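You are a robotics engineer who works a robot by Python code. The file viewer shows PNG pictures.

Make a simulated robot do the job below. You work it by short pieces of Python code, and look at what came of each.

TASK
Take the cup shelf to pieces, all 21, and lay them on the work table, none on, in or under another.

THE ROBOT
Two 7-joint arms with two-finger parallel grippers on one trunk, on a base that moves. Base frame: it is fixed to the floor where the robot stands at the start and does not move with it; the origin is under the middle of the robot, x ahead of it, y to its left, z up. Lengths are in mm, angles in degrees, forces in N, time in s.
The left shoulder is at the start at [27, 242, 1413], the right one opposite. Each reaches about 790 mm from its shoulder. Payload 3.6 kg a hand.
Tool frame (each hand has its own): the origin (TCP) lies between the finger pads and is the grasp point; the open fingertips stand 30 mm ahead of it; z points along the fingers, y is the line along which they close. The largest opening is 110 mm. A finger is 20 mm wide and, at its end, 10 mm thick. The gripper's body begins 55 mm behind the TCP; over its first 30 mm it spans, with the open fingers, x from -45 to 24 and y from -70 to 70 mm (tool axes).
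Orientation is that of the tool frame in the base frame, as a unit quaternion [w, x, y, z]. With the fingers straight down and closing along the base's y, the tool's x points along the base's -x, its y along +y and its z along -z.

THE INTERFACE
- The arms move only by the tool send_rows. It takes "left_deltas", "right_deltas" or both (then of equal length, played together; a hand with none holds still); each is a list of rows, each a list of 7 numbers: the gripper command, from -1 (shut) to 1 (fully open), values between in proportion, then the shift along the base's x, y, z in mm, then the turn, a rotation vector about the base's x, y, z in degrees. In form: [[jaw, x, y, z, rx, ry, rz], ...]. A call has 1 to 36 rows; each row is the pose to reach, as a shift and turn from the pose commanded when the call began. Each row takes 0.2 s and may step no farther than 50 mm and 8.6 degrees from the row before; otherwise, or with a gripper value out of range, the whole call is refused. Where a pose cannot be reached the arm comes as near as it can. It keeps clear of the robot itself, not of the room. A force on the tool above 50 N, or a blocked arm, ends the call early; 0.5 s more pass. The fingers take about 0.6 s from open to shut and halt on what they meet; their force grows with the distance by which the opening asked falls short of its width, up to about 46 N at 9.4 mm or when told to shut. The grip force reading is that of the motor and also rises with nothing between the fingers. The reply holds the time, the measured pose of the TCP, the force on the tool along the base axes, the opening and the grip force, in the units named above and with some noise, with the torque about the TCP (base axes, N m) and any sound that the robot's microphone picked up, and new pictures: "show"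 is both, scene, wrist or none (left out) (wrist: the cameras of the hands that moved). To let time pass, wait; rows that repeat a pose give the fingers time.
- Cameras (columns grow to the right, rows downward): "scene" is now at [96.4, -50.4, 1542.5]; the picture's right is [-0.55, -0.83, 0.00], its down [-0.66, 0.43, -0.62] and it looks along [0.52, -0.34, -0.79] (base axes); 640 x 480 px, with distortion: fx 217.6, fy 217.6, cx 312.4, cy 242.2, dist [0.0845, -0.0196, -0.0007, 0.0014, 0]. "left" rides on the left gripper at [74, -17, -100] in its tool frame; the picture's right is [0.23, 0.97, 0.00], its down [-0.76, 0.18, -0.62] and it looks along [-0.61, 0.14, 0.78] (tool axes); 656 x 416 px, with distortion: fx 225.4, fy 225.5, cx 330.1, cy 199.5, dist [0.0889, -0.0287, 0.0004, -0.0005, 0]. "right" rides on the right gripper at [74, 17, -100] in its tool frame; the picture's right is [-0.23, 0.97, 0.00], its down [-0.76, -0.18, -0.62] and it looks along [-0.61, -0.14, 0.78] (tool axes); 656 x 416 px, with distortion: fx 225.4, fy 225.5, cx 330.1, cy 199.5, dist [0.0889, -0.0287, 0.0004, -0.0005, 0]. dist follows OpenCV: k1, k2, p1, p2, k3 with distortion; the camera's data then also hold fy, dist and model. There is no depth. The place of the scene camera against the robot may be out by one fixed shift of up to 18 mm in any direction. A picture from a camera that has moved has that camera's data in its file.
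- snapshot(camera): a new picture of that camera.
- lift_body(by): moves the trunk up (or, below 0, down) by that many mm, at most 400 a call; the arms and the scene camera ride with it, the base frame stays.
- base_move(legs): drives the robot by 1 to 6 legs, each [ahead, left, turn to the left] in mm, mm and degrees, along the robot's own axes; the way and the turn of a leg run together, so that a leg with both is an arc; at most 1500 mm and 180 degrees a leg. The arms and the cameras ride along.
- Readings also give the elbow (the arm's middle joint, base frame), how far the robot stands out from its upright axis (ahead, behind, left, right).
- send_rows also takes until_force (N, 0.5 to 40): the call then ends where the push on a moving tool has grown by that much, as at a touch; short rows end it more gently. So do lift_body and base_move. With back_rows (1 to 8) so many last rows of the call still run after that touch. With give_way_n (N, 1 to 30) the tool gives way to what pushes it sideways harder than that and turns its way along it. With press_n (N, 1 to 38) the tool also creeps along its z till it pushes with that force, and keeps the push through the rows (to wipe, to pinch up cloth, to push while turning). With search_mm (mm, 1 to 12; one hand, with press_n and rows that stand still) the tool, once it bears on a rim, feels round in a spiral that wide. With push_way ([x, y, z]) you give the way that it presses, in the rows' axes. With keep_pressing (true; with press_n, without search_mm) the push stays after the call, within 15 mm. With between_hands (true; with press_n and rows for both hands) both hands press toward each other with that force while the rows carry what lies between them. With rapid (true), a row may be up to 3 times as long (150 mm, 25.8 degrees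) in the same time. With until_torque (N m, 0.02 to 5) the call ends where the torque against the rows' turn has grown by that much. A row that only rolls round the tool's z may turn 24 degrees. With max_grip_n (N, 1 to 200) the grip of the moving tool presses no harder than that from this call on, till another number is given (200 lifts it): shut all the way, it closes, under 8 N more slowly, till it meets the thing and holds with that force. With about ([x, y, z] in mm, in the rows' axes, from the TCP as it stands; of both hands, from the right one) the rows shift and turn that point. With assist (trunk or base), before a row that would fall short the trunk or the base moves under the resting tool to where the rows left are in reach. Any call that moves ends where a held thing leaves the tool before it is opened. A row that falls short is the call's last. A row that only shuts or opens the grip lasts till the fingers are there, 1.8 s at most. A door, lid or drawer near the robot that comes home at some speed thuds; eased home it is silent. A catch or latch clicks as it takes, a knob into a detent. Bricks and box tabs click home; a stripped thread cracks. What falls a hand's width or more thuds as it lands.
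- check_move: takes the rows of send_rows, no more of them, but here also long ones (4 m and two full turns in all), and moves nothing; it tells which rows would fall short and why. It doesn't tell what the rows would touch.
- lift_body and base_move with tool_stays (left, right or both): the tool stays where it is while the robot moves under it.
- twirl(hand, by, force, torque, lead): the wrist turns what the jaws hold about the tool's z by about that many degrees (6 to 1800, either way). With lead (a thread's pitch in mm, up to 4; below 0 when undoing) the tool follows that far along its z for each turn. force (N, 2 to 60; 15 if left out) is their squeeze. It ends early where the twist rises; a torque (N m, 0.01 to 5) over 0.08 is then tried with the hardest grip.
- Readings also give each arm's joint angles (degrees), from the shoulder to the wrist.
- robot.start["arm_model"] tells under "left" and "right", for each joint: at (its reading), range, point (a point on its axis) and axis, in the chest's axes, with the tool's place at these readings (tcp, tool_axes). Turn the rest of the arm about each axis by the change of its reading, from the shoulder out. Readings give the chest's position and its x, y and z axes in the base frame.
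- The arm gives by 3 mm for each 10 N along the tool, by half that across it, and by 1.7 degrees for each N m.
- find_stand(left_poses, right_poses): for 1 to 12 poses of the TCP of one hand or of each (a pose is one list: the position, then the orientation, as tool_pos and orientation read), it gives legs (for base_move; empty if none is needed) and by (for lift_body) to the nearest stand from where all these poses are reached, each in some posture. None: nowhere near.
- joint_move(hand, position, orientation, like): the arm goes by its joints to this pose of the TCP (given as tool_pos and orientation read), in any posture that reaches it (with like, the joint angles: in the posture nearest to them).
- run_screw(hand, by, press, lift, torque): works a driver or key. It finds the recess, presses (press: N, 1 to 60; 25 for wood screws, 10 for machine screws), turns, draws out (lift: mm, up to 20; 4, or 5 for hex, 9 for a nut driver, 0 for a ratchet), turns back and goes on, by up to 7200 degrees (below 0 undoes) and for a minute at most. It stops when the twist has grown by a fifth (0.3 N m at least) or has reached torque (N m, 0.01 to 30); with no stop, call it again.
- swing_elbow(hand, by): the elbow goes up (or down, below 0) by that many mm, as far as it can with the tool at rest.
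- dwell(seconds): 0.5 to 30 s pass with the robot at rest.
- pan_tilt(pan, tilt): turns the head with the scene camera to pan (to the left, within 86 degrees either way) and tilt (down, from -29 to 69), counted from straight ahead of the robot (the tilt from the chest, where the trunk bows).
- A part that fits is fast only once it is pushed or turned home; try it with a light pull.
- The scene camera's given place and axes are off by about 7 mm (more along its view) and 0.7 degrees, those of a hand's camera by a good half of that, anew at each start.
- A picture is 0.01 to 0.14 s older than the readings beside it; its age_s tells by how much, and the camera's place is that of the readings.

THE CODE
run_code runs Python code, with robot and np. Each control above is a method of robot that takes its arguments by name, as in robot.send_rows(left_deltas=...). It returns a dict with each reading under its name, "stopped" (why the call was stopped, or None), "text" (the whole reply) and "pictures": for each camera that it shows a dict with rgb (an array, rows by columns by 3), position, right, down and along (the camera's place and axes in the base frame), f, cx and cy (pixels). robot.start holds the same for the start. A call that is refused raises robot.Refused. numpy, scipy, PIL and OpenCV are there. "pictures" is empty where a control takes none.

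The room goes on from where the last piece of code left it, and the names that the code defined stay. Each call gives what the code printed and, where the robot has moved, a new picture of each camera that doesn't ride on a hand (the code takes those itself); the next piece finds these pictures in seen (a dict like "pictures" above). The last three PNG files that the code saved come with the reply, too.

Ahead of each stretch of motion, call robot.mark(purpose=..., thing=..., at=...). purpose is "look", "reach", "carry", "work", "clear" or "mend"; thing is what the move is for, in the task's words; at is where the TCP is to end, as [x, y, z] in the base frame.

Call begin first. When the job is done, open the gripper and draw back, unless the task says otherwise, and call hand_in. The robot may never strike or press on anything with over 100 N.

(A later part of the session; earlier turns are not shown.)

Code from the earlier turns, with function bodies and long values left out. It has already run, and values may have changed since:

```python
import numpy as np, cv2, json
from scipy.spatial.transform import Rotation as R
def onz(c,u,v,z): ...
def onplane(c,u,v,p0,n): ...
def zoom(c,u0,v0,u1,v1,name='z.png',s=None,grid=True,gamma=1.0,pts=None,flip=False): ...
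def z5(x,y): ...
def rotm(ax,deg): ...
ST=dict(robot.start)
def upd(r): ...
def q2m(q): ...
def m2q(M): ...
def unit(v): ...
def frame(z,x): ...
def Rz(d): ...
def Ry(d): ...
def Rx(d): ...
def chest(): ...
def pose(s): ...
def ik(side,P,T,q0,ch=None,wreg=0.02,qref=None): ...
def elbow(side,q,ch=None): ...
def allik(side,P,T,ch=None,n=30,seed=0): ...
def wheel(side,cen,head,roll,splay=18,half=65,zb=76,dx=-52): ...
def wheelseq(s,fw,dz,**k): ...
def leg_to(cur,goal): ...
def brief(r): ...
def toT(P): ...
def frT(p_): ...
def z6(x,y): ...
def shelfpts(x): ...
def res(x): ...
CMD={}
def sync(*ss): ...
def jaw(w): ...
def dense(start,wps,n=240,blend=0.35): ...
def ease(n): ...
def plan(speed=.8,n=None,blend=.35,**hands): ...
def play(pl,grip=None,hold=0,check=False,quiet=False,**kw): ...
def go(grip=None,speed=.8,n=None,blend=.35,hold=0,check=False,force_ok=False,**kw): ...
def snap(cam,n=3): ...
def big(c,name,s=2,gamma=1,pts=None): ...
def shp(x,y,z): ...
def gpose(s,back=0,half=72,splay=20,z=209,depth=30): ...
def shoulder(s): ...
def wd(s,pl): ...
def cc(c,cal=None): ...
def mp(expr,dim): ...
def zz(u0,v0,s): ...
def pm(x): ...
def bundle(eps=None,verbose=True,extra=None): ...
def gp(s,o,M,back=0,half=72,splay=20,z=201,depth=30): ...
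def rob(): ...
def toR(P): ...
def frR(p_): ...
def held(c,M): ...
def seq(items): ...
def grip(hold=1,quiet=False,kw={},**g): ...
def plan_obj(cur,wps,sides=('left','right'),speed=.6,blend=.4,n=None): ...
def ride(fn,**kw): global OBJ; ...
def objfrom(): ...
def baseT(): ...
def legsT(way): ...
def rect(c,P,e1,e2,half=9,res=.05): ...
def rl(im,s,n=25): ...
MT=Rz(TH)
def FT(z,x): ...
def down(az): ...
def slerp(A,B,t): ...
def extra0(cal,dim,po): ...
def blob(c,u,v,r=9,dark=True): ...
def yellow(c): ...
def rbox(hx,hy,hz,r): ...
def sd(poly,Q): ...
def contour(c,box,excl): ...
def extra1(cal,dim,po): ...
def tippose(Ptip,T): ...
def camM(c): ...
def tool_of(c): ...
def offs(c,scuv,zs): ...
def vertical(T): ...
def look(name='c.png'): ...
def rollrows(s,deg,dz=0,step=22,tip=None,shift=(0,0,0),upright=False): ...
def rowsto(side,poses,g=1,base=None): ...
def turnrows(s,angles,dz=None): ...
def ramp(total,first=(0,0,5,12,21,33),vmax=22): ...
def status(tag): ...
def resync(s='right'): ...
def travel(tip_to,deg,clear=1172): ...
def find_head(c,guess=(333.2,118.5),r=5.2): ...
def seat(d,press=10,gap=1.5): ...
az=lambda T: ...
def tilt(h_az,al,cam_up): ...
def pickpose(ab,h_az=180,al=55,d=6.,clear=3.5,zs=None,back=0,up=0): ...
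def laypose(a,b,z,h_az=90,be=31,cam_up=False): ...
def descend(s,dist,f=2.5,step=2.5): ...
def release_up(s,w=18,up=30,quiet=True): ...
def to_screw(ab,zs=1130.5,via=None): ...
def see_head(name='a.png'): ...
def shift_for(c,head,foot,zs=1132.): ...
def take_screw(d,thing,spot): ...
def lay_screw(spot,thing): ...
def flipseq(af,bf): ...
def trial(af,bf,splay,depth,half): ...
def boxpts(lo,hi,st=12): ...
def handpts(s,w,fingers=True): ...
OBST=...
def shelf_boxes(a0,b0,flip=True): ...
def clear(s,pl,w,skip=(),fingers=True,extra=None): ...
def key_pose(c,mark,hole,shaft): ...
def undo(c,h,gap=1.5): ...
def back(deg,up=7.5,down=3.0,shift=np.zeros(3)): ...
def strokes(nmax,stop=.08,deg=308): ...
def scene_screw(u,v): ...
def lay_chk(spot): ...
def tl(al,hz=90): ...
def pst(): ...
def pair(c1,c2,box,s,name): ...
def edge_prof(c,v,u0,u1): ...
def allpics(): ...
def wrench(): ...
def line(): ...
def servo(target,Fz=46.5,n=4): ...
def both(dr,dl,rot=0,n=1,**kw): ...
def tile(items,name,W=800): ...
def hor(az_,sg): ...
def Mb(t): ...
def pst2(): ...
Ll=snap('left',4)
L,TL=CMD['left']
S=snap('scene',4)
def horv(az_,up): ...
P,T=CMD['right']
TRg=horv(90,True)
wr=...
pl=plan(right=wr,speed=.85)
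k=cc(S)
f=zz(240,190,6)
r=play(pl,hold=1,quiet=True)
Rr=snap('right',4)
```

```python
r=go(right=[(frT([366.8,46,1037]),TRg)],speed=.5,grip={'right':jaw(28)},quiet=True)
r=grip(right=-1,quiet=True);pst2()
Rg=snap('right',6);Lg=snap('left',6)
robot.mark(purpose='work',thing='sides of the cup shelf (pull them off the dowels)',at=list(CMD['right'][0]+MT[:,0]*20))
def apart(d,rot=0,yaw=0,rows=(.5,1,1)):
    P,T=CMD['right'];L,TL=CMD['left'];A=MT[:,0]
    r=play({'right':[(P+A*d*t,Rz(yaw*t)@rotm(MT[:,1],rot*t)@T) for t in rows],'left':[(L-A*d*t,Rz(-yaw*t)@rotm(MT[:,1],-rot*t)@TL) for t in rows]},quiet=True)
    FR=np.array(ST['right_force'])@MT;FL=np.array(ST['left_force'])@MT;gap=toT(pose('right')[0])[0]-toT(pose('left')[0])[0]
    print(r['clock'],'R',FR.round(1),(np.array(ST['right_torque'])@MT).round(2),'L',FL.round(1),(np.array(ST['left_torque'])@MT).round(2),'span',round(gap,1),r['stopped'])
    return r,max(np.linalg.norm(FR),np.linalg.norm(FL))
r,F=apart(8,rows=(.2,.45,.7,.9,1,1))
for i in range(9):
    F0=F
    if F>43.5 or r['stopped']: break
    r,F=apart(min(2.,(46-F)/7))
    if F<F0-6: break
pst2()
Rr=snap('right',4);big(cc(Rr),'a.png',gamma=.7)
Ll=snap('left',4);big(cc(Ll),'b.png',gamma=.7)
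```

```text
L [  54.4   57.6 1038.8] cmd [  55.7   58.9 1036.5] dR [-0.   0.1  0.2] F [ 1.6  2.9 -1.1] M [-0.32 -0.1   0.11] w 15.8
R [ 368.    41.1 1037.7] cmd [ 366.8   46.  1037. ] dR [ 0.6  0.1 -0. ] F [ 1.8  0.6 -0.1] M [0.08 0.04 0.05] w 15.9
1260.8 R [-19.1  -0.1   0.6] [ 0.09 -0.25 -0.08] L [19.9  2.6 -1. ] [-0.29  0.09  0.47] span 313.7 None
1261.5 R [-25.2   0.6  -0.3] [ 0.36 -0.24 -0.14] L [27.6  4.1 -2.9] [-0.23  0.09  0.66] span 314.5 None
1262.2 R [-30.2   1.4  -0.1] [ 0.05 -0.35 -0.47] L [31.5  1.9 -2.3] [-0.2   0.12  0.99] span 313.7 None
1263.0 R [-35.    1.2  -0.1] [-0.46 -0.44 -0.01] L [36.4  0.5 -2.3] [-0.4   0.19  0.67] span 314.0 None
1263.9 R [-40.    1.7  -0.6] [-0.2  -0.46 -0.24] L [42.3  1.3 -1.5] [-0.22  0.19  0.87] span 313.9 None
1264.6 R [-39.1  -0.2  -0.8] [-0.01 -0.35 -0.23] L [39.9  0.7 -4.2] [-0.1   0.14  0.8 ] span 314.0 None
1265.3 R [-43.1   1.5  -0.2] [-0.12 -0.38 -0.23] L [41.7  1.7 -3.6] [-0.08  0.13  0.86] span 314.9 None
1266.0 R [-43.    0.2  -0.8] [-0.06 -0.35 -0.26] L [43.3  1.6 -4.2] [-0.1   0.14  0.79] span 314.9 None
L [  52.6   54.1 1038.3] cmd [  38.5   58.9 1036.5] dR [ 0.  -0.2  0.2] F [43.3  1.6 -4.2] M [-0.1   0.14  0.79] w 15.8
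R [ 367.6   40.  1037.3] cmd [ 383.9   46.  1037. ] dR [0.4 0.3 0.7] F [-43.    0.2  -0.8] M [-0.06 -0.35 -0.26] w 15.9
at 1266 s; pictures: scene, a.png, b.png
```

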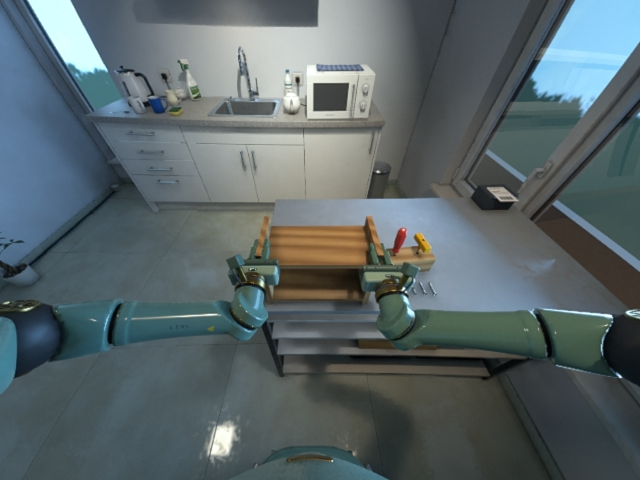

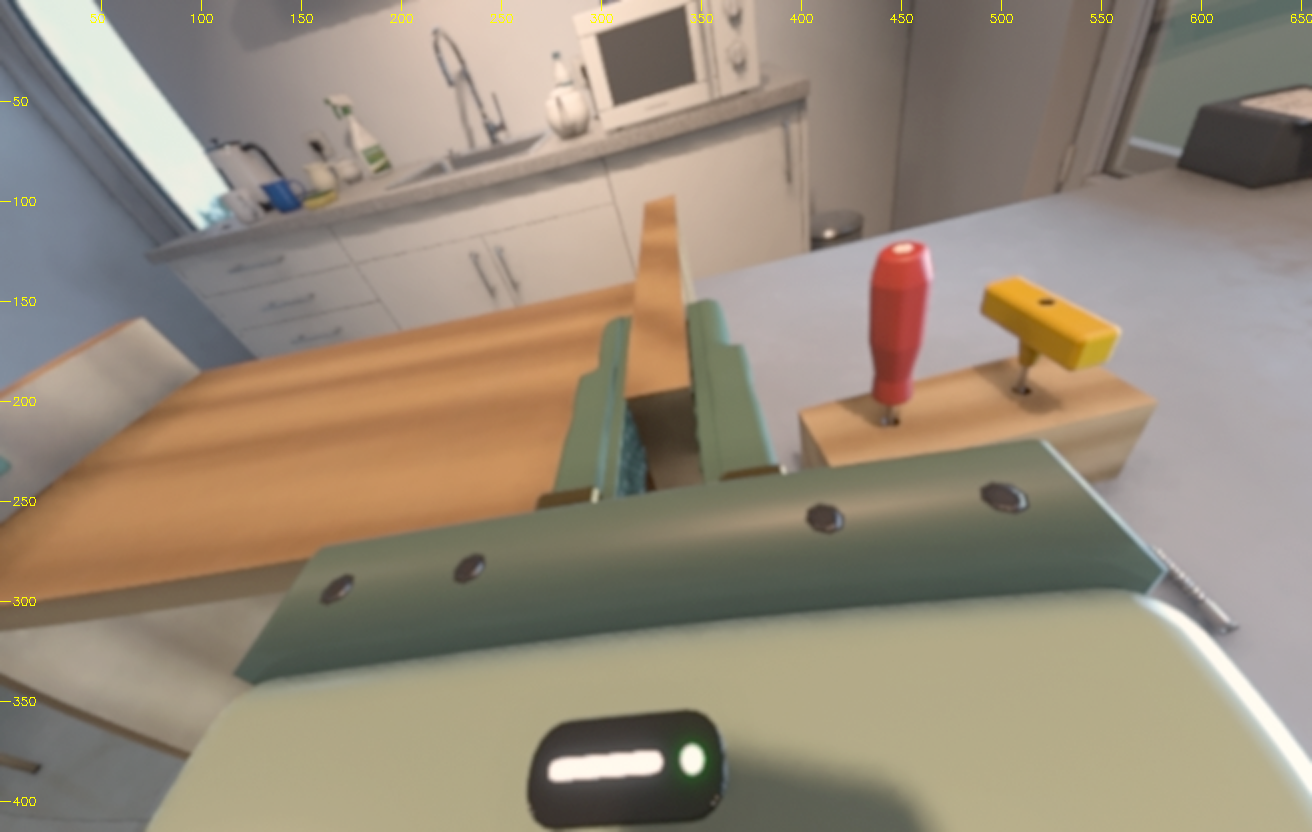

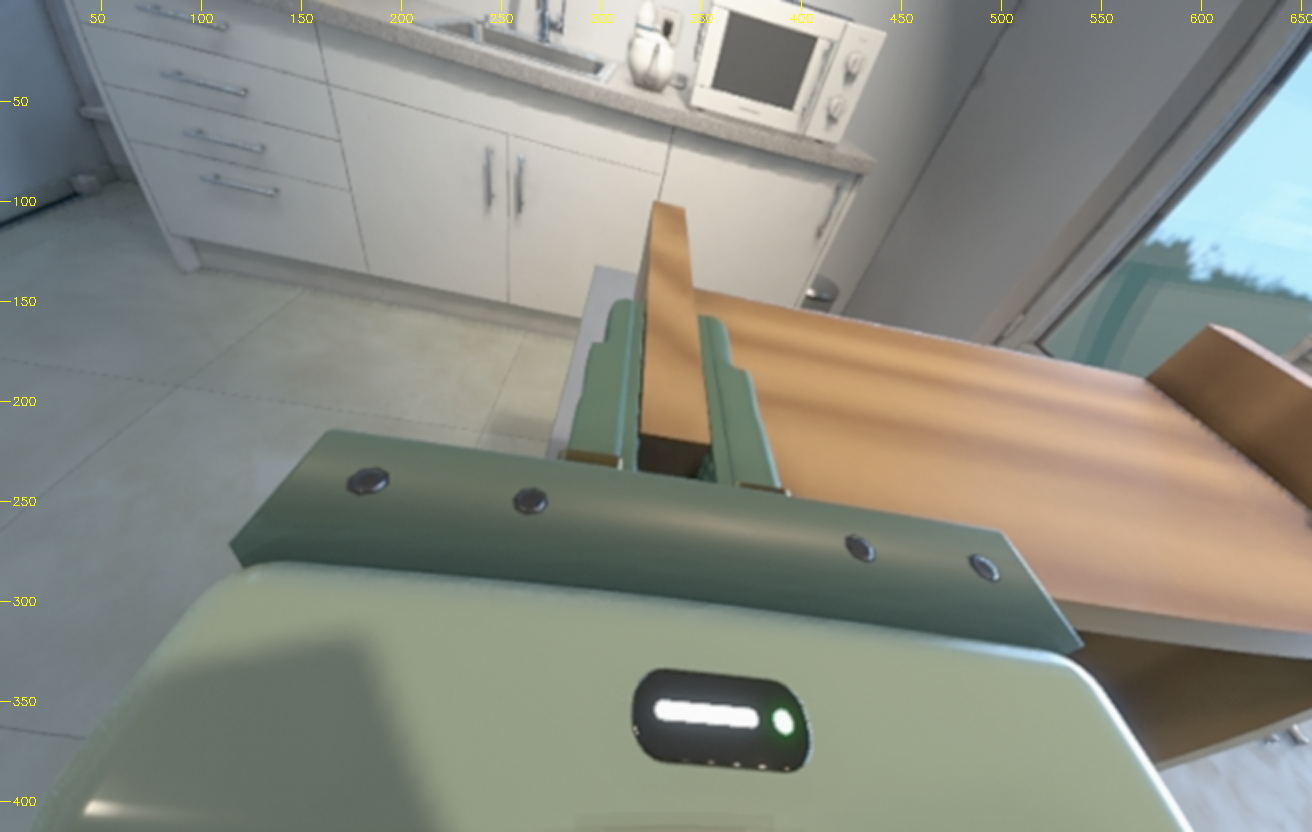

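```python
for i in range(9):
    F0=F
    r,F=apart(float(np.clip((47-F)/8,-.4,.5)),rot=.5 if i<5 else 0,yaw=.6 if i<7 else 0)
    if r['stopped'] or F<F0-6 or (i>=6 and F>46.3): break
pst2()
Rr=snap('right',4);big(cc(Rr),'a.png',gamma=.7)
Ll=snap('left',4);big(cc(Ll),'b.png',gamma=.7)
```

```text
1266.8 R [-42.6   0.5  -0.2] [ 0.03 -0.54 -0.62] L [44.   1.2 -5.7] [-0.01  0.22  1.2 ] span 317.2 None
1267.6 R [-39.9   0.5   0.7] [ 0.25 -0.37 -0.81] L [43.   0.6 -3.7] [-0.22  0.45  1.4 ] span 319.6 None
1268.4 R [-36.8  -0.2   0.7] [ 0.03 -0.36 -0.77] L [41.   1.7 -3.5] [-0.16  0.42  1.66] span 322.2 None
1269.1 R [-33.9   0.1   0.4] [ 0.24 -0.34 -1.03] L [36.6  1.7 -1.9] [-0.17  0.4   1.69] span 326.4 None
1269.9 R [-31.5  -0.7   0.2] [ 0.21 -0.32 -1.27] L [33.4  0.4  0.3] [-0.12  0.54  1.84] span 330.9 None
1270.6 R [-32.1  -0.6   0.1] [-0.2  -0.53 -1.27] L [34.6 -0.5  0.4] [-0.11  0.39  2.07] span 331.4 None
1271.3 R [-29.5  -0.1   0.7] [ 0.14 -0.49 -1.48] L [32.9  0.6 -2.5] [-0.15  0.45  2.19] span 333.0 None
1272.2 R [-30.7  -1.    0.1] [-0.05 -0.25 -1.4 ] L [32.8  2.1 -1.6] [-0.19  0.46  1.97] span 333.0 None
1272.8 R [-31.5  -2.3   0.2] [-0.16 -0.22 -1.63] L [35.   0.1 -2.9] [-0.2   0.42  2.28] span 333.9 None
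L [  44.    55.  1037.1] cmd [  34.3   58.9 1036.5] dR [0.2 0.8 3.2] F [35.   0.1 -2.9] M [-0.2   0.42  2.28] w 15.9
R [ 377.9   41.4 1038.1] cmd [ 388.2   46.  1037. ] dR [ 0.3  0.2 -1.6] F [-31.5  -2.3   0.2] M [-0.16 -0.22 -1.63] w 16.0
at 1273 s; pictures: scene, a.png, b.png
```

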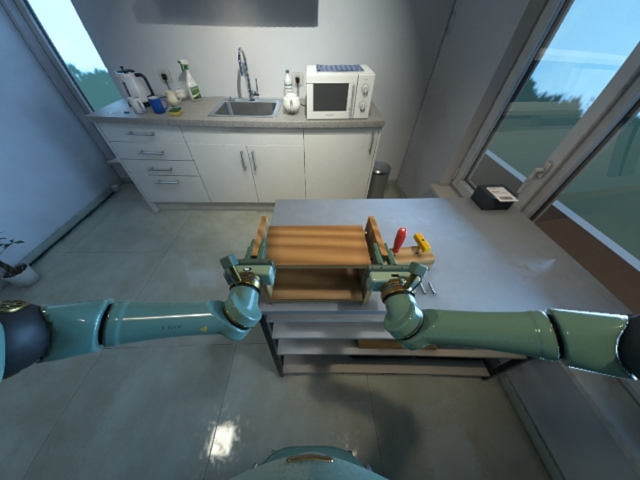

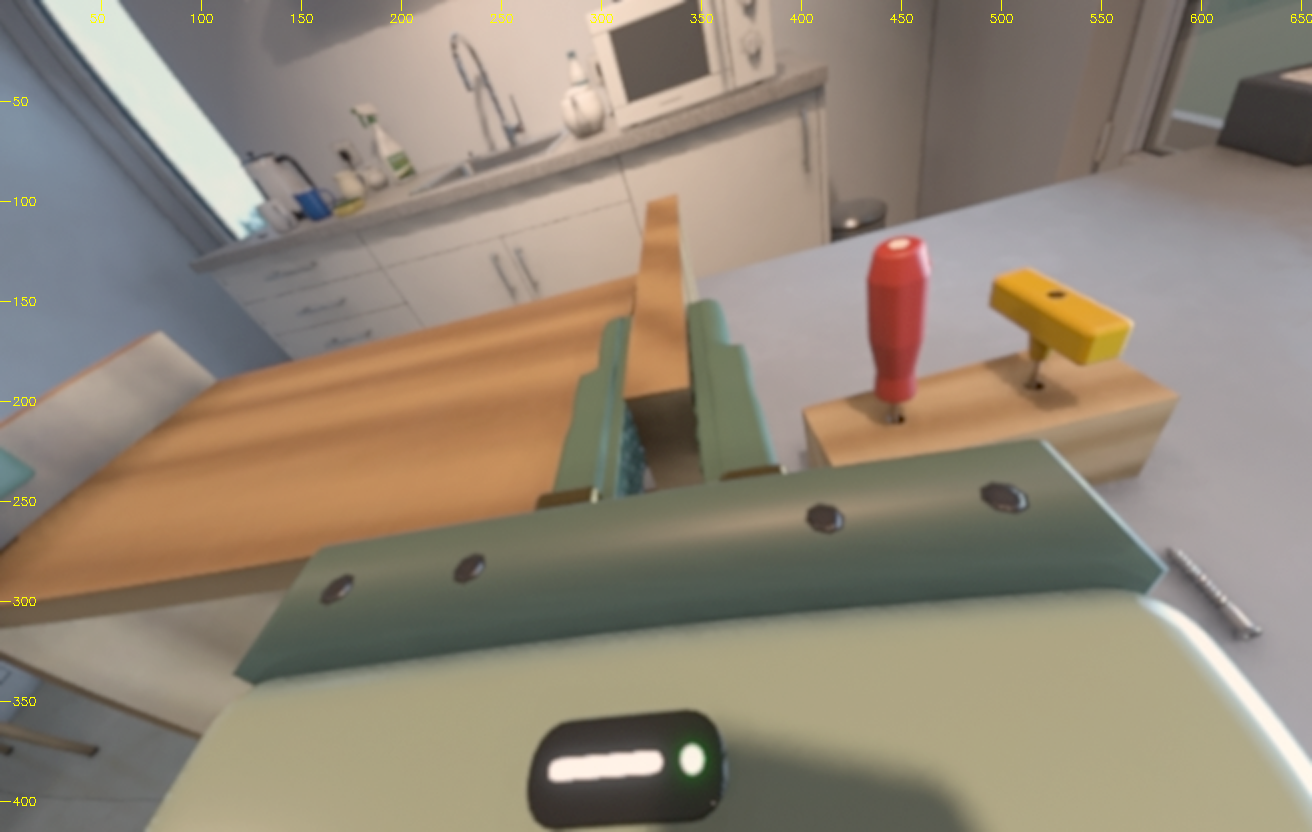

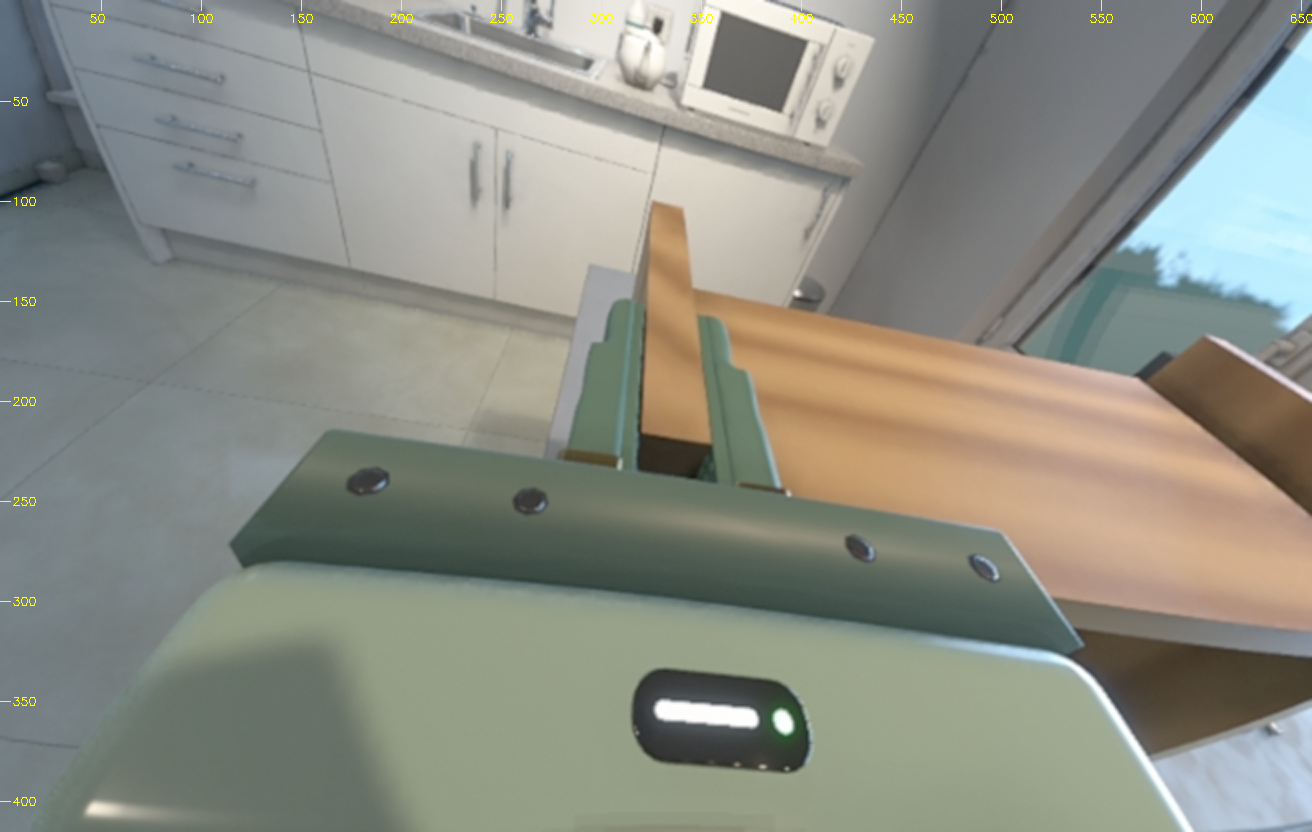

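```python
S=snap('scene',8);zoom(cc(S),240,200,400,320,'a.png',gamma=.7,s=9)
Rr=snap('right',6);Ll=snap('left',6)
tile([(Rg,(0,140,220,330),.6),(Rr,(0,140,220,330),.6)],'b.png')
tile([(Lg,(480,140,656,400),.6),(Ll,(480,140,656,400),.6)],'c.png',W=700)
for s in('left','right'):
    T=MT.T@pose(s)[1];print(s,'y axis',T[:,1],'z axis',T[:,2])
```

```text
left y axis [ 1.   -0.02  0.03] z axis [ 0.02  1.   -0.02]
right y axis [ 1.    0.05 -0.05] z axis [-0.05  1.    0.01]
at 1273 s; pictures: a.png, b.png, c.png
```

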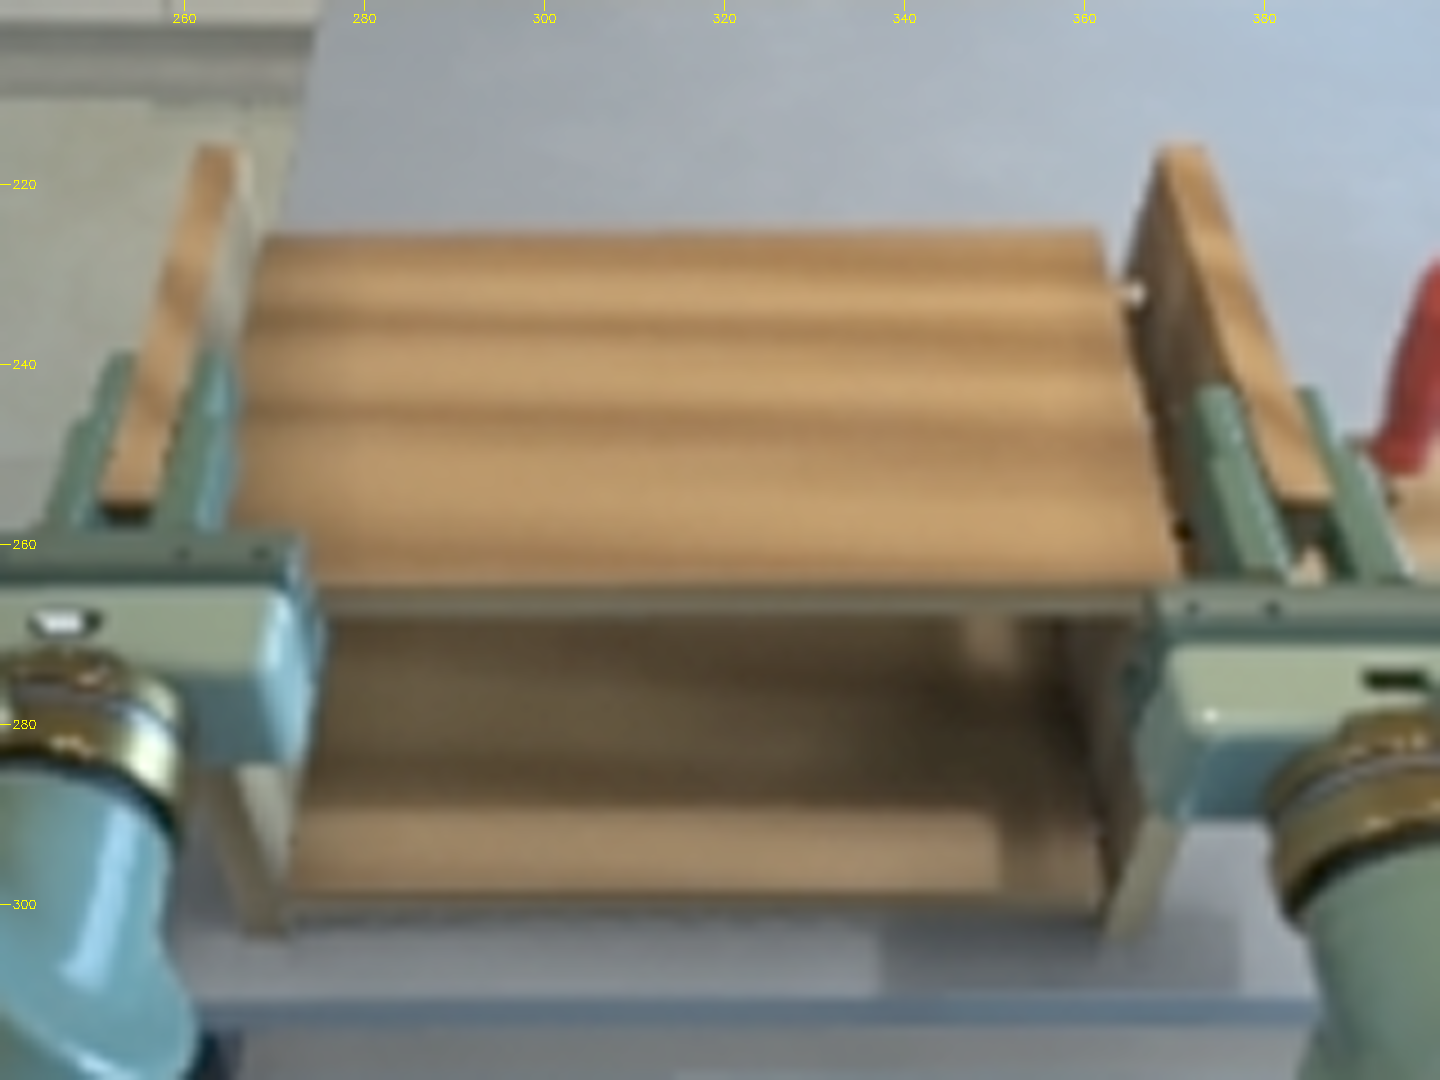

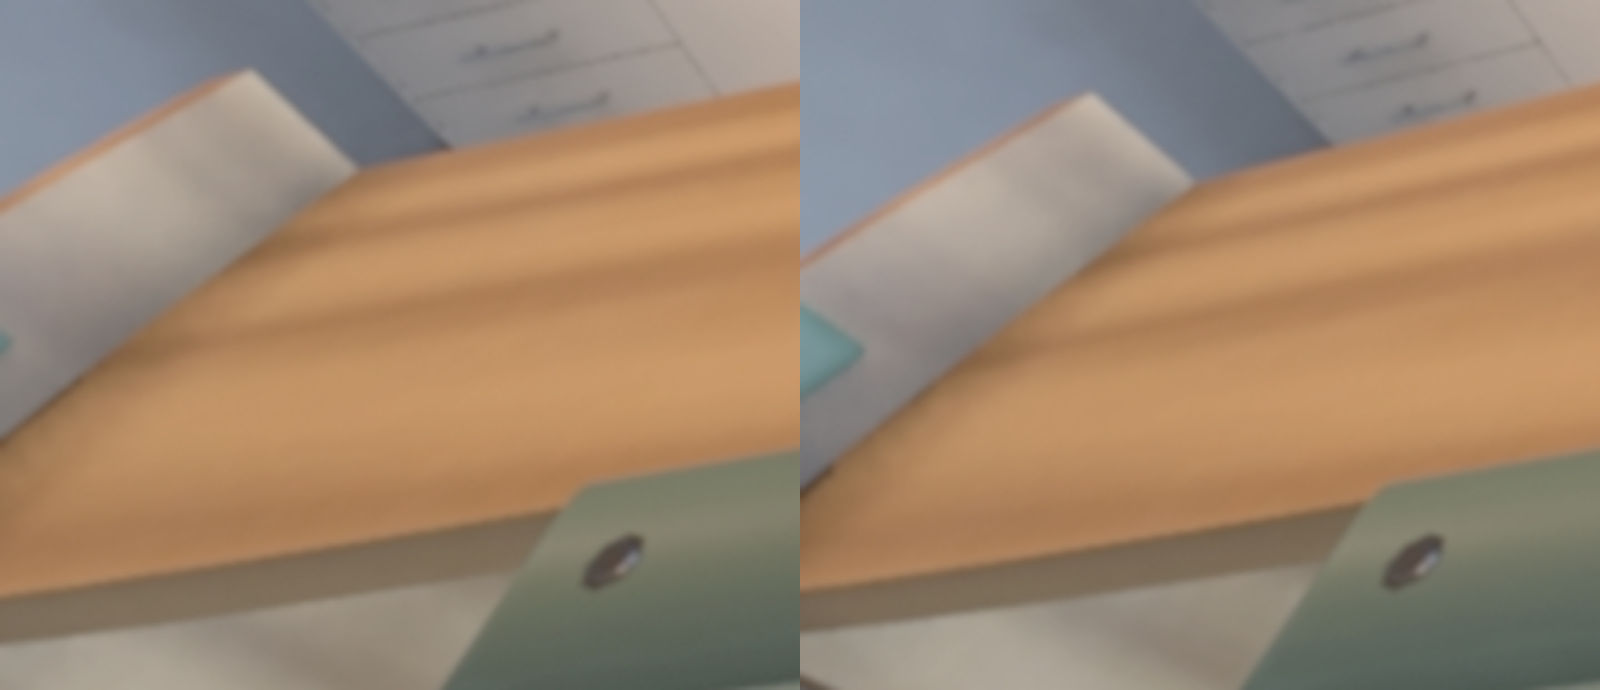

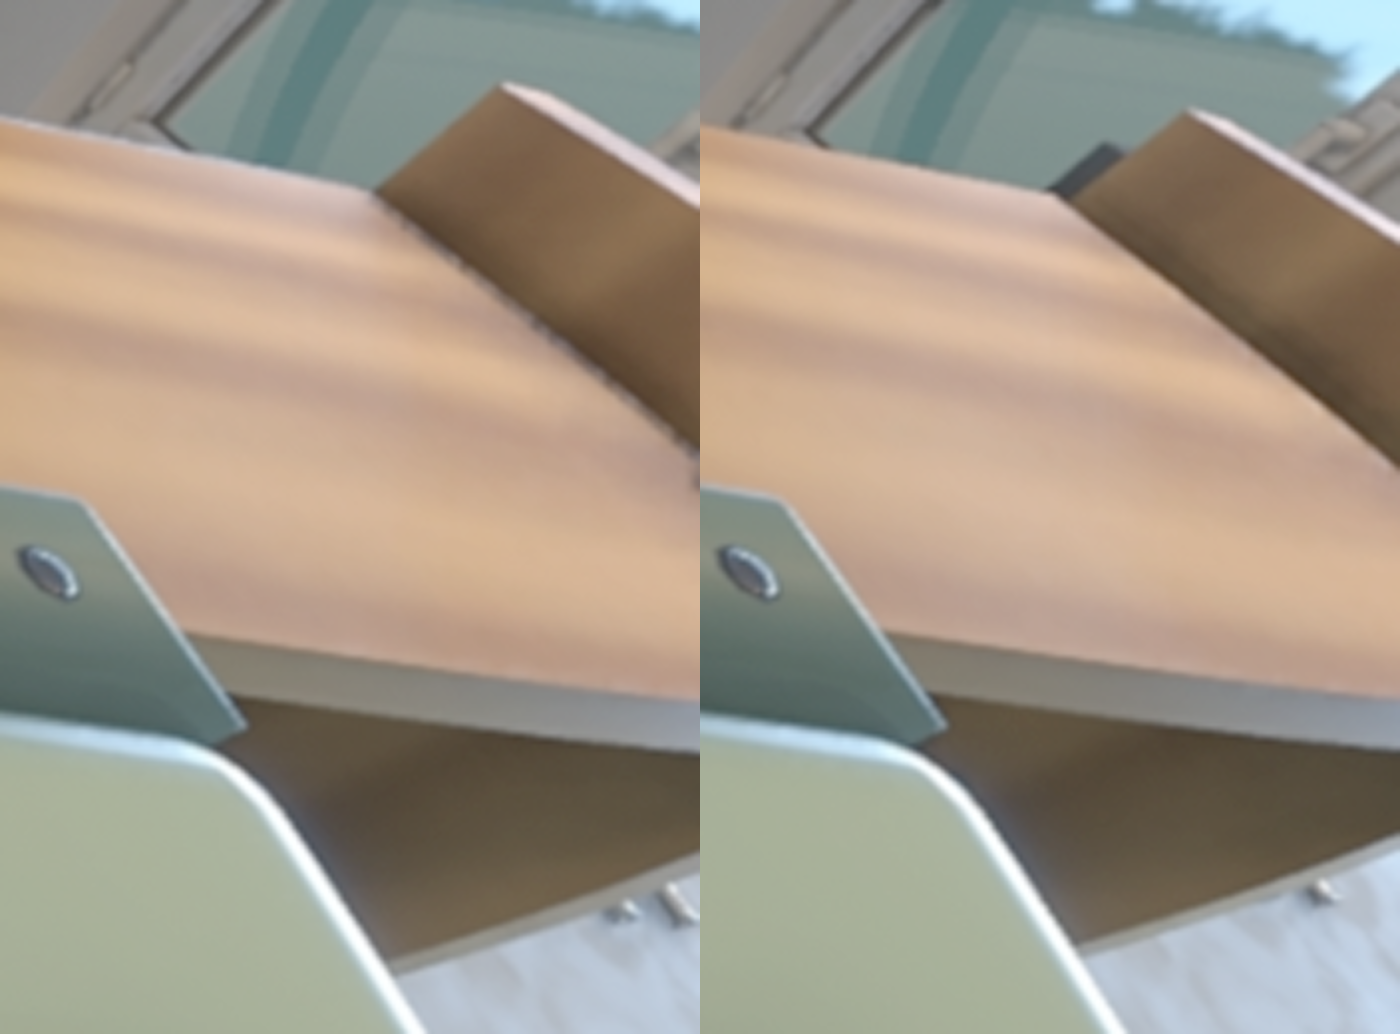

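```python
robot.mark(purpose='reach',thing='both sides, low down (to free the lower dowels)',at=list(frT([367,66,852])))
pl={}
for s in('left','right'):
    P,T=CMD[s];Pm,Tm=pose(s);Pm=Pm.copy();pl[s]=[(P+(Pm-P)*t,slerp(T,Tm,t)) for t in(.35,.75,1,1)]
r=play(pl,quiet=True);pst2()
r=grip(left=jaw(36),right=jaw(36),quiet=True);pst2()
aL=toT(pose('left')[0])[0];aR=toT(pose('right')[0])[0]
TLp=tilt(90,80,True);TRp=tilt(91,80,True)
r=go(left=[(frT([aL,-5,1037]),CMD['left'][1]),(frT([aL,-30,1022]),TLp),(frT([48,-30,984]),TLp)],right=[(frT([aR+2,-8,1037]),CMD['right'][1]),(frT([aR,-30,1022]),TRp),(frT([369,-30,984]),TRp)],speed=.6,quiet=True)
r=ride(robot.lift_body,by=-120);pst2()
Rr=snap('right',6);big(cc(Rr),'a.png',gamma=.6)
Ll=snap('left',6);big(cc(Ll),'b.png',gamma=.6)
S=snap('scene',8);zoom(cc(S),220,160,420,310,'c.png',gamma=.7,s=7)
```

```text
L [  44.8   52.6 1040. ] cmd [  44.    55.  1037.1] dR [-0.1  0.9  0.8] F [13.   1.2 -4.5] M [-0.27  0.44  0.72] w 15.8
R [ 372.9   39.2 1038.4] cmd [ 377.9   41.4 1038.1] dR [ 0.1 -0.6 -0.8] F [-13.7   1.    0. ] M [-0.17 -0.64 -0.83] w 15.9
L [  45.8   53.  1036.6] cmd [  44.    55.  1037.1] dR [0.4 0.2 0.1] F [-0.1  0.3 -0.4] M [ 0.01  0.01 -0.02] w 35.8
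R [ 371.6   39.7 1037.5] cmd [ 377.9   41.4 1038.1] dR [ 0.1 -1.  -1.6] F [0.1 0.7 0.3] M [-0.05 -0.01  0.03] w 35.8
t=1280.0 stopped=None
L p=[393.0, -767.2, 865.0] F=[1.1, -0.8, -0.8] M=[-0.03, -0.01, 0.01] w=35.8 g=0.1 q=[21, 35, -68, 111, -34, -78, -65]
R p=[703.5, -853.9, 865.7] F=[-0.2, 0.0, -0.5] M=[0.0, -0.02, -0.04] w=35.8 g=0.1 q=[21, 42, -67, 113, -36, -74, -62]
stops so far: 3, the hardest at 53 N
[409.9, -1242.1, 74.5] [422.2, -1198.1, 1218.3] [483.0, 305.0, 469.0, 500.0]
L [ 46.7 -34.  865. ] cmd [ 49.3 -32.6 865.3] dR [ 0.3  0.3 -0. ] F [ 1.3 -0.5 -0.8] M [-0.03 -0.02  0.01] w 35.8
R [369.1 -35.1 865.7] cmd [368.4 -30.4 863.5] dR [ 0.6  0.1 -0. ] F [-0.2 -0.1 -0.5] M [ 0.01 -0.02 -0.04] w 35.8
at 1280 s; pictures: scene, a.png, b.png, c.png
```

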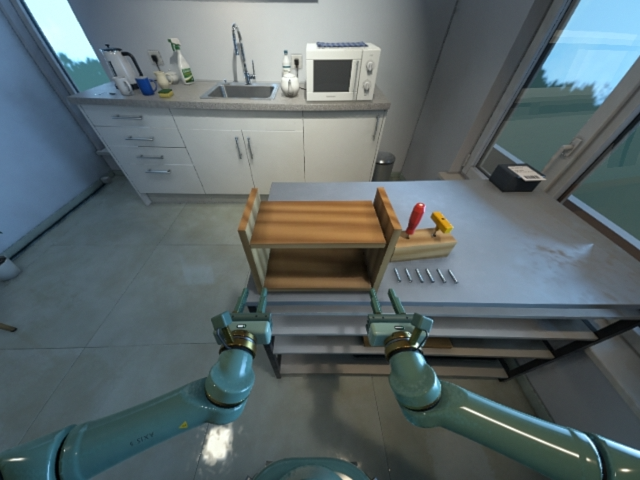

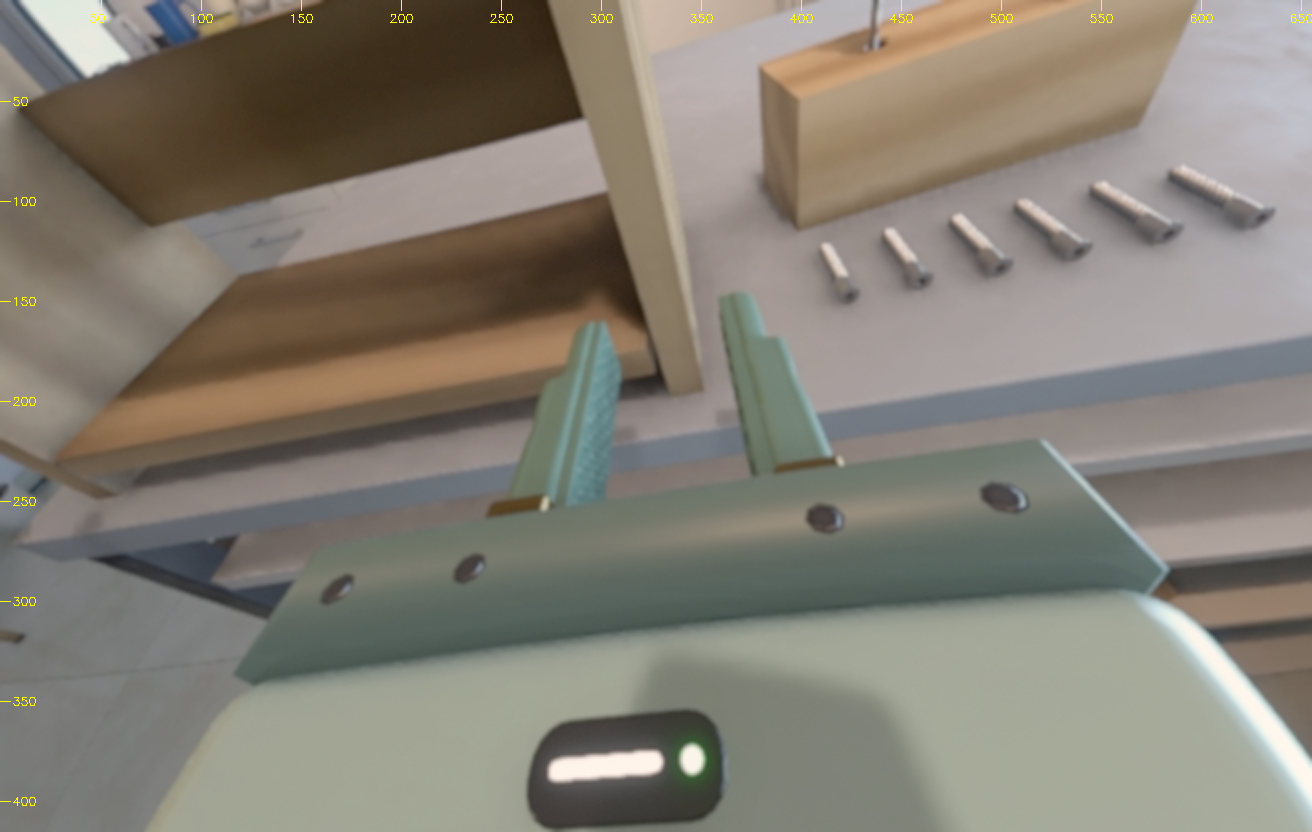

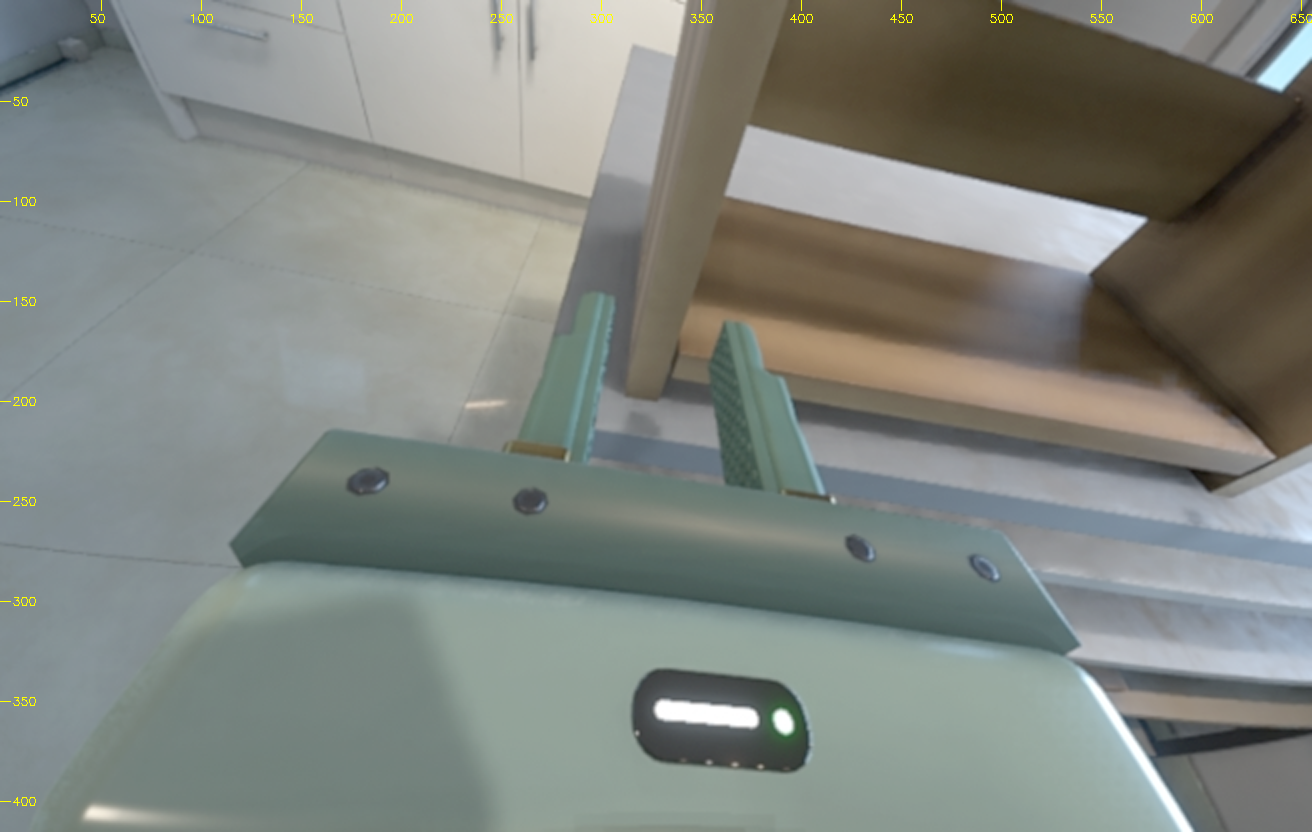

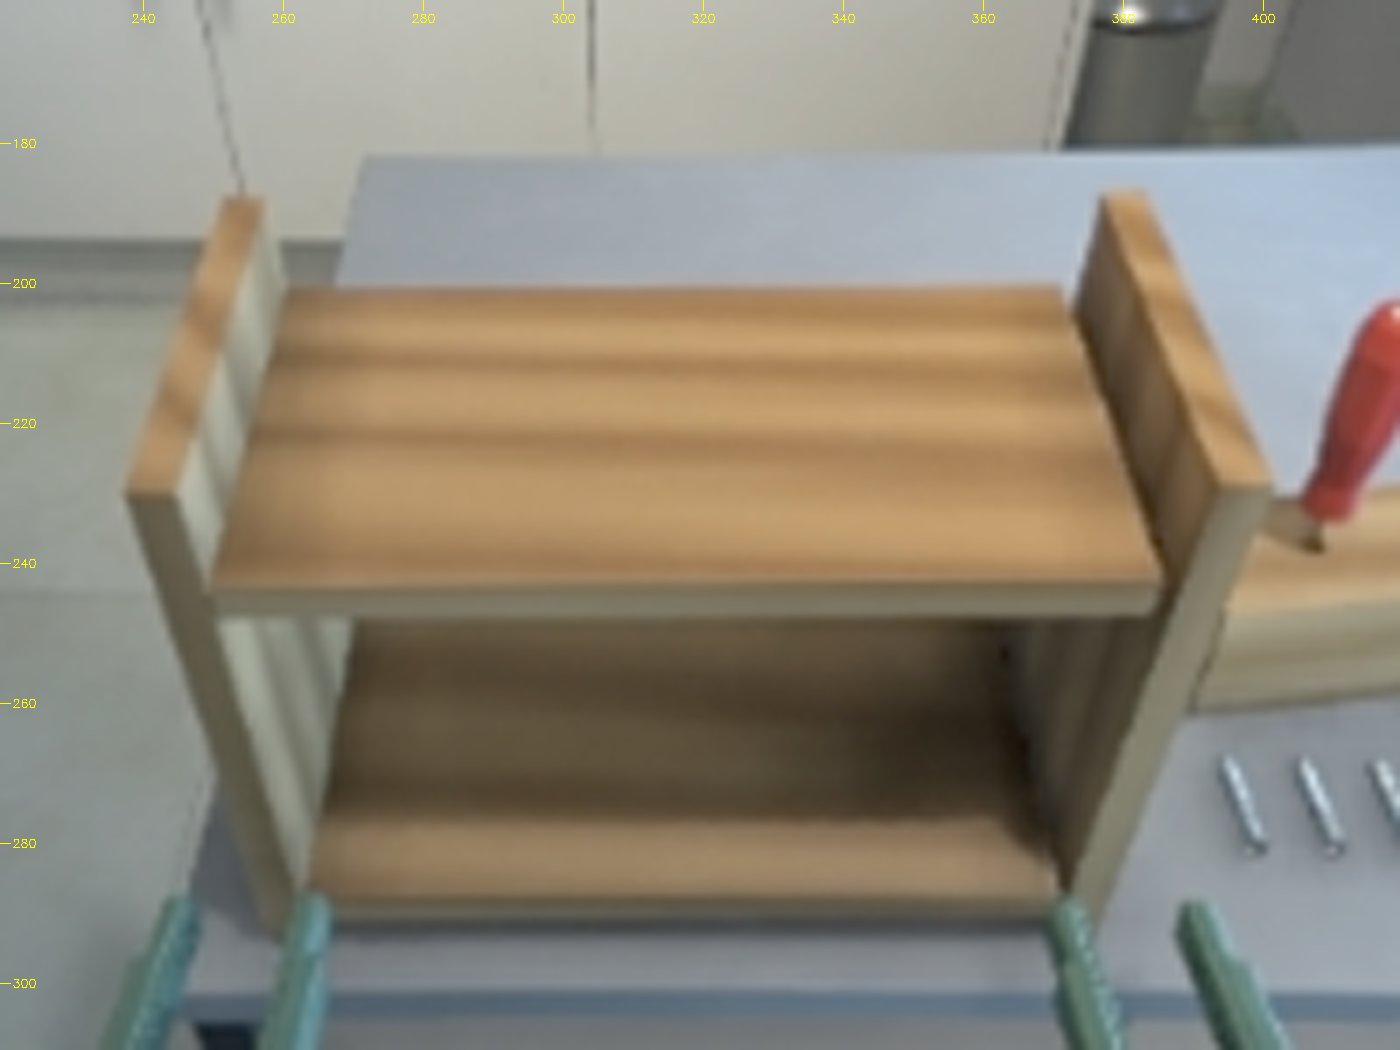

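```python
def g2(x,y): return x/2-.5,y/2-.5
for c_,pts,top in((Rr,[(667,393),(703,390)],[(548,1),(622,1)]),(Ll,[(627,396),(659,399)],[(710,1),(783,1)])):
    k=cc(c_);Q=[toT(onz(k,*g2(*p_),801)) for p_ in pts];bb=np.mean([q[1] for q in Q])
    print(c_['cam'],'tool',toT(tool_of(c_)[0]),'read',toT(pose(c_['cam'])[0]),'foot',Q,'top',[toT(onplane(k,*g2(*p_),frT([0,bb,0]),MT[:,1])) for p_ in top])
k=cc(Rr);print('table edge',[toT(onz(k,*g2(*p_),801)) for p_ in[(300,496),(600,448),(900,400),(1200,352)]])
k=cc(Ll);print('table edge',[toT(onz(k,*g2(*p_),801)) for p_ in[(620,434),(900,480),(1200,528)]])
```

```text
right tool [368.28 -35.21 864.83] read [369.09 -35.15 865.7 ] foot [array([353.9 ,  25.59, 801.  ]), array([371.32,  23.58, 801.  ])] top [array([356.29,  24.59, 943.6 ]), array([373.38,  24.59, 939.77])]
left tool [ 46.36 -32.65 865.72] read [ 46.71 -34.02 865.  ] foot [array([ 42.06,  22.75, 801.  ]), array([ 57.6 ,  24.37, 801.  ])] top [array([ 39.86,  23.56, 942.44]), array([ 56.47,  23.56, 945.98])]
table edge [array([170.69,  -0.73, 801.  ]), array([321.92,  -0.98, 801.  ]), array([449.62,   0.05, 801.  ]), array([548.52,   1.33, 801.  ])]
table edge [array([ 41.03,  -0.12, 801.  ]), array([174.98,  -0.05, 801.  ]), array([334.79,   1.4 , 801.  ])]
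at 1280 s; pictures: none, as the robot has not moved
```

```python
r=go(left=[(frT([49.8,10,858]),TLp),(frT([49.8,67,852]),TLp)],right=[(frT([364,10,858]),TRp),(frT([362.8,68,852]),TRp)],speed=.5,quiet=True)
r=grip(left=-1,right=-1,quiet=True);pst2()
robot.mark(purpose='work',thing='right side (pull it off the dowels)',at=list(CMD['right'][0]+MT[:,0]*25))
r,F=apart(9,yaw=-2.5,rows=(.2,.45,.7,.9,1,1))
for i in range(8):
    F0=F
    if F>42.5 or r['stopped']: break
    r,F=apart(min(2.,(46-F)/7),yaw=-.4)
    if F<F0-6: break
pst2()
S=snap('scene',8);zoom(cc(S),220,160,420,310,'c.png',gamma=.7,s=7)
Rr=snap('right',6);big(cc(Rr),'a.png',gamma=.6)
```

```text
L [ 46.7  67.8 850.7] cmd [ 49.8  67.  852. ] dR [0.3 0.  0.2] F [ 0.1 -0.4 -0.1] M [ 0.02 -0.09  0.16] w 15.9
R [365.8  65.  853.4] cmd [362.8  68.  852. ] dR [ 0.6  0.2 -0.3] F [ 1.7 -1.3 -0.2] M [ 0.02  0.03 -0.01] w 16.0
1283.9 R [-18.    1.9   0.4] [ 0.02 -0.14  1.03] L [20.4  3.1 -0.3] [ 0.34 -0.14 -1.  ] span 319.2 None
1284.6 R [-20.7   0.1   0.5] [-0.55 -0.35  1.05] L [23.7  2.5 -0.6] [ 0.42 -0.03 -0.93] span 320.4 None
1285.4 R [-25.2   2.3   1.3] [ 0.43 -0.08  1.5 ] L [27.3  0.8  0. ] [ 0.58  0.   -1.2 ] span 319.4 None
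1286.6 R [-0.2 -0.1  5.3] [-0.47  0.03 -0.02] L [ 0.8 -1.5  1.1] [-0.63  0.96 -0.2 ] span 346.6 None
L [ 31.2  67.1 851.4] cmd [ 34.8  67.  852. ] dR [ 0.5  2.1 -0.3] F [ 0.8 -1.5  1.1] M [-0.63  0.96 -0.2 ] w 16.4
R [377.8  64.2 854.4] cmd [377.8  68.  852. ] dR [ 0.8  0.4 -0.2] F [-0.2 -0.1  5.3] M [-0.47  0.03 -0.02] w 16.1
at 1287 s; pictures: scene, c.png, a.png
```

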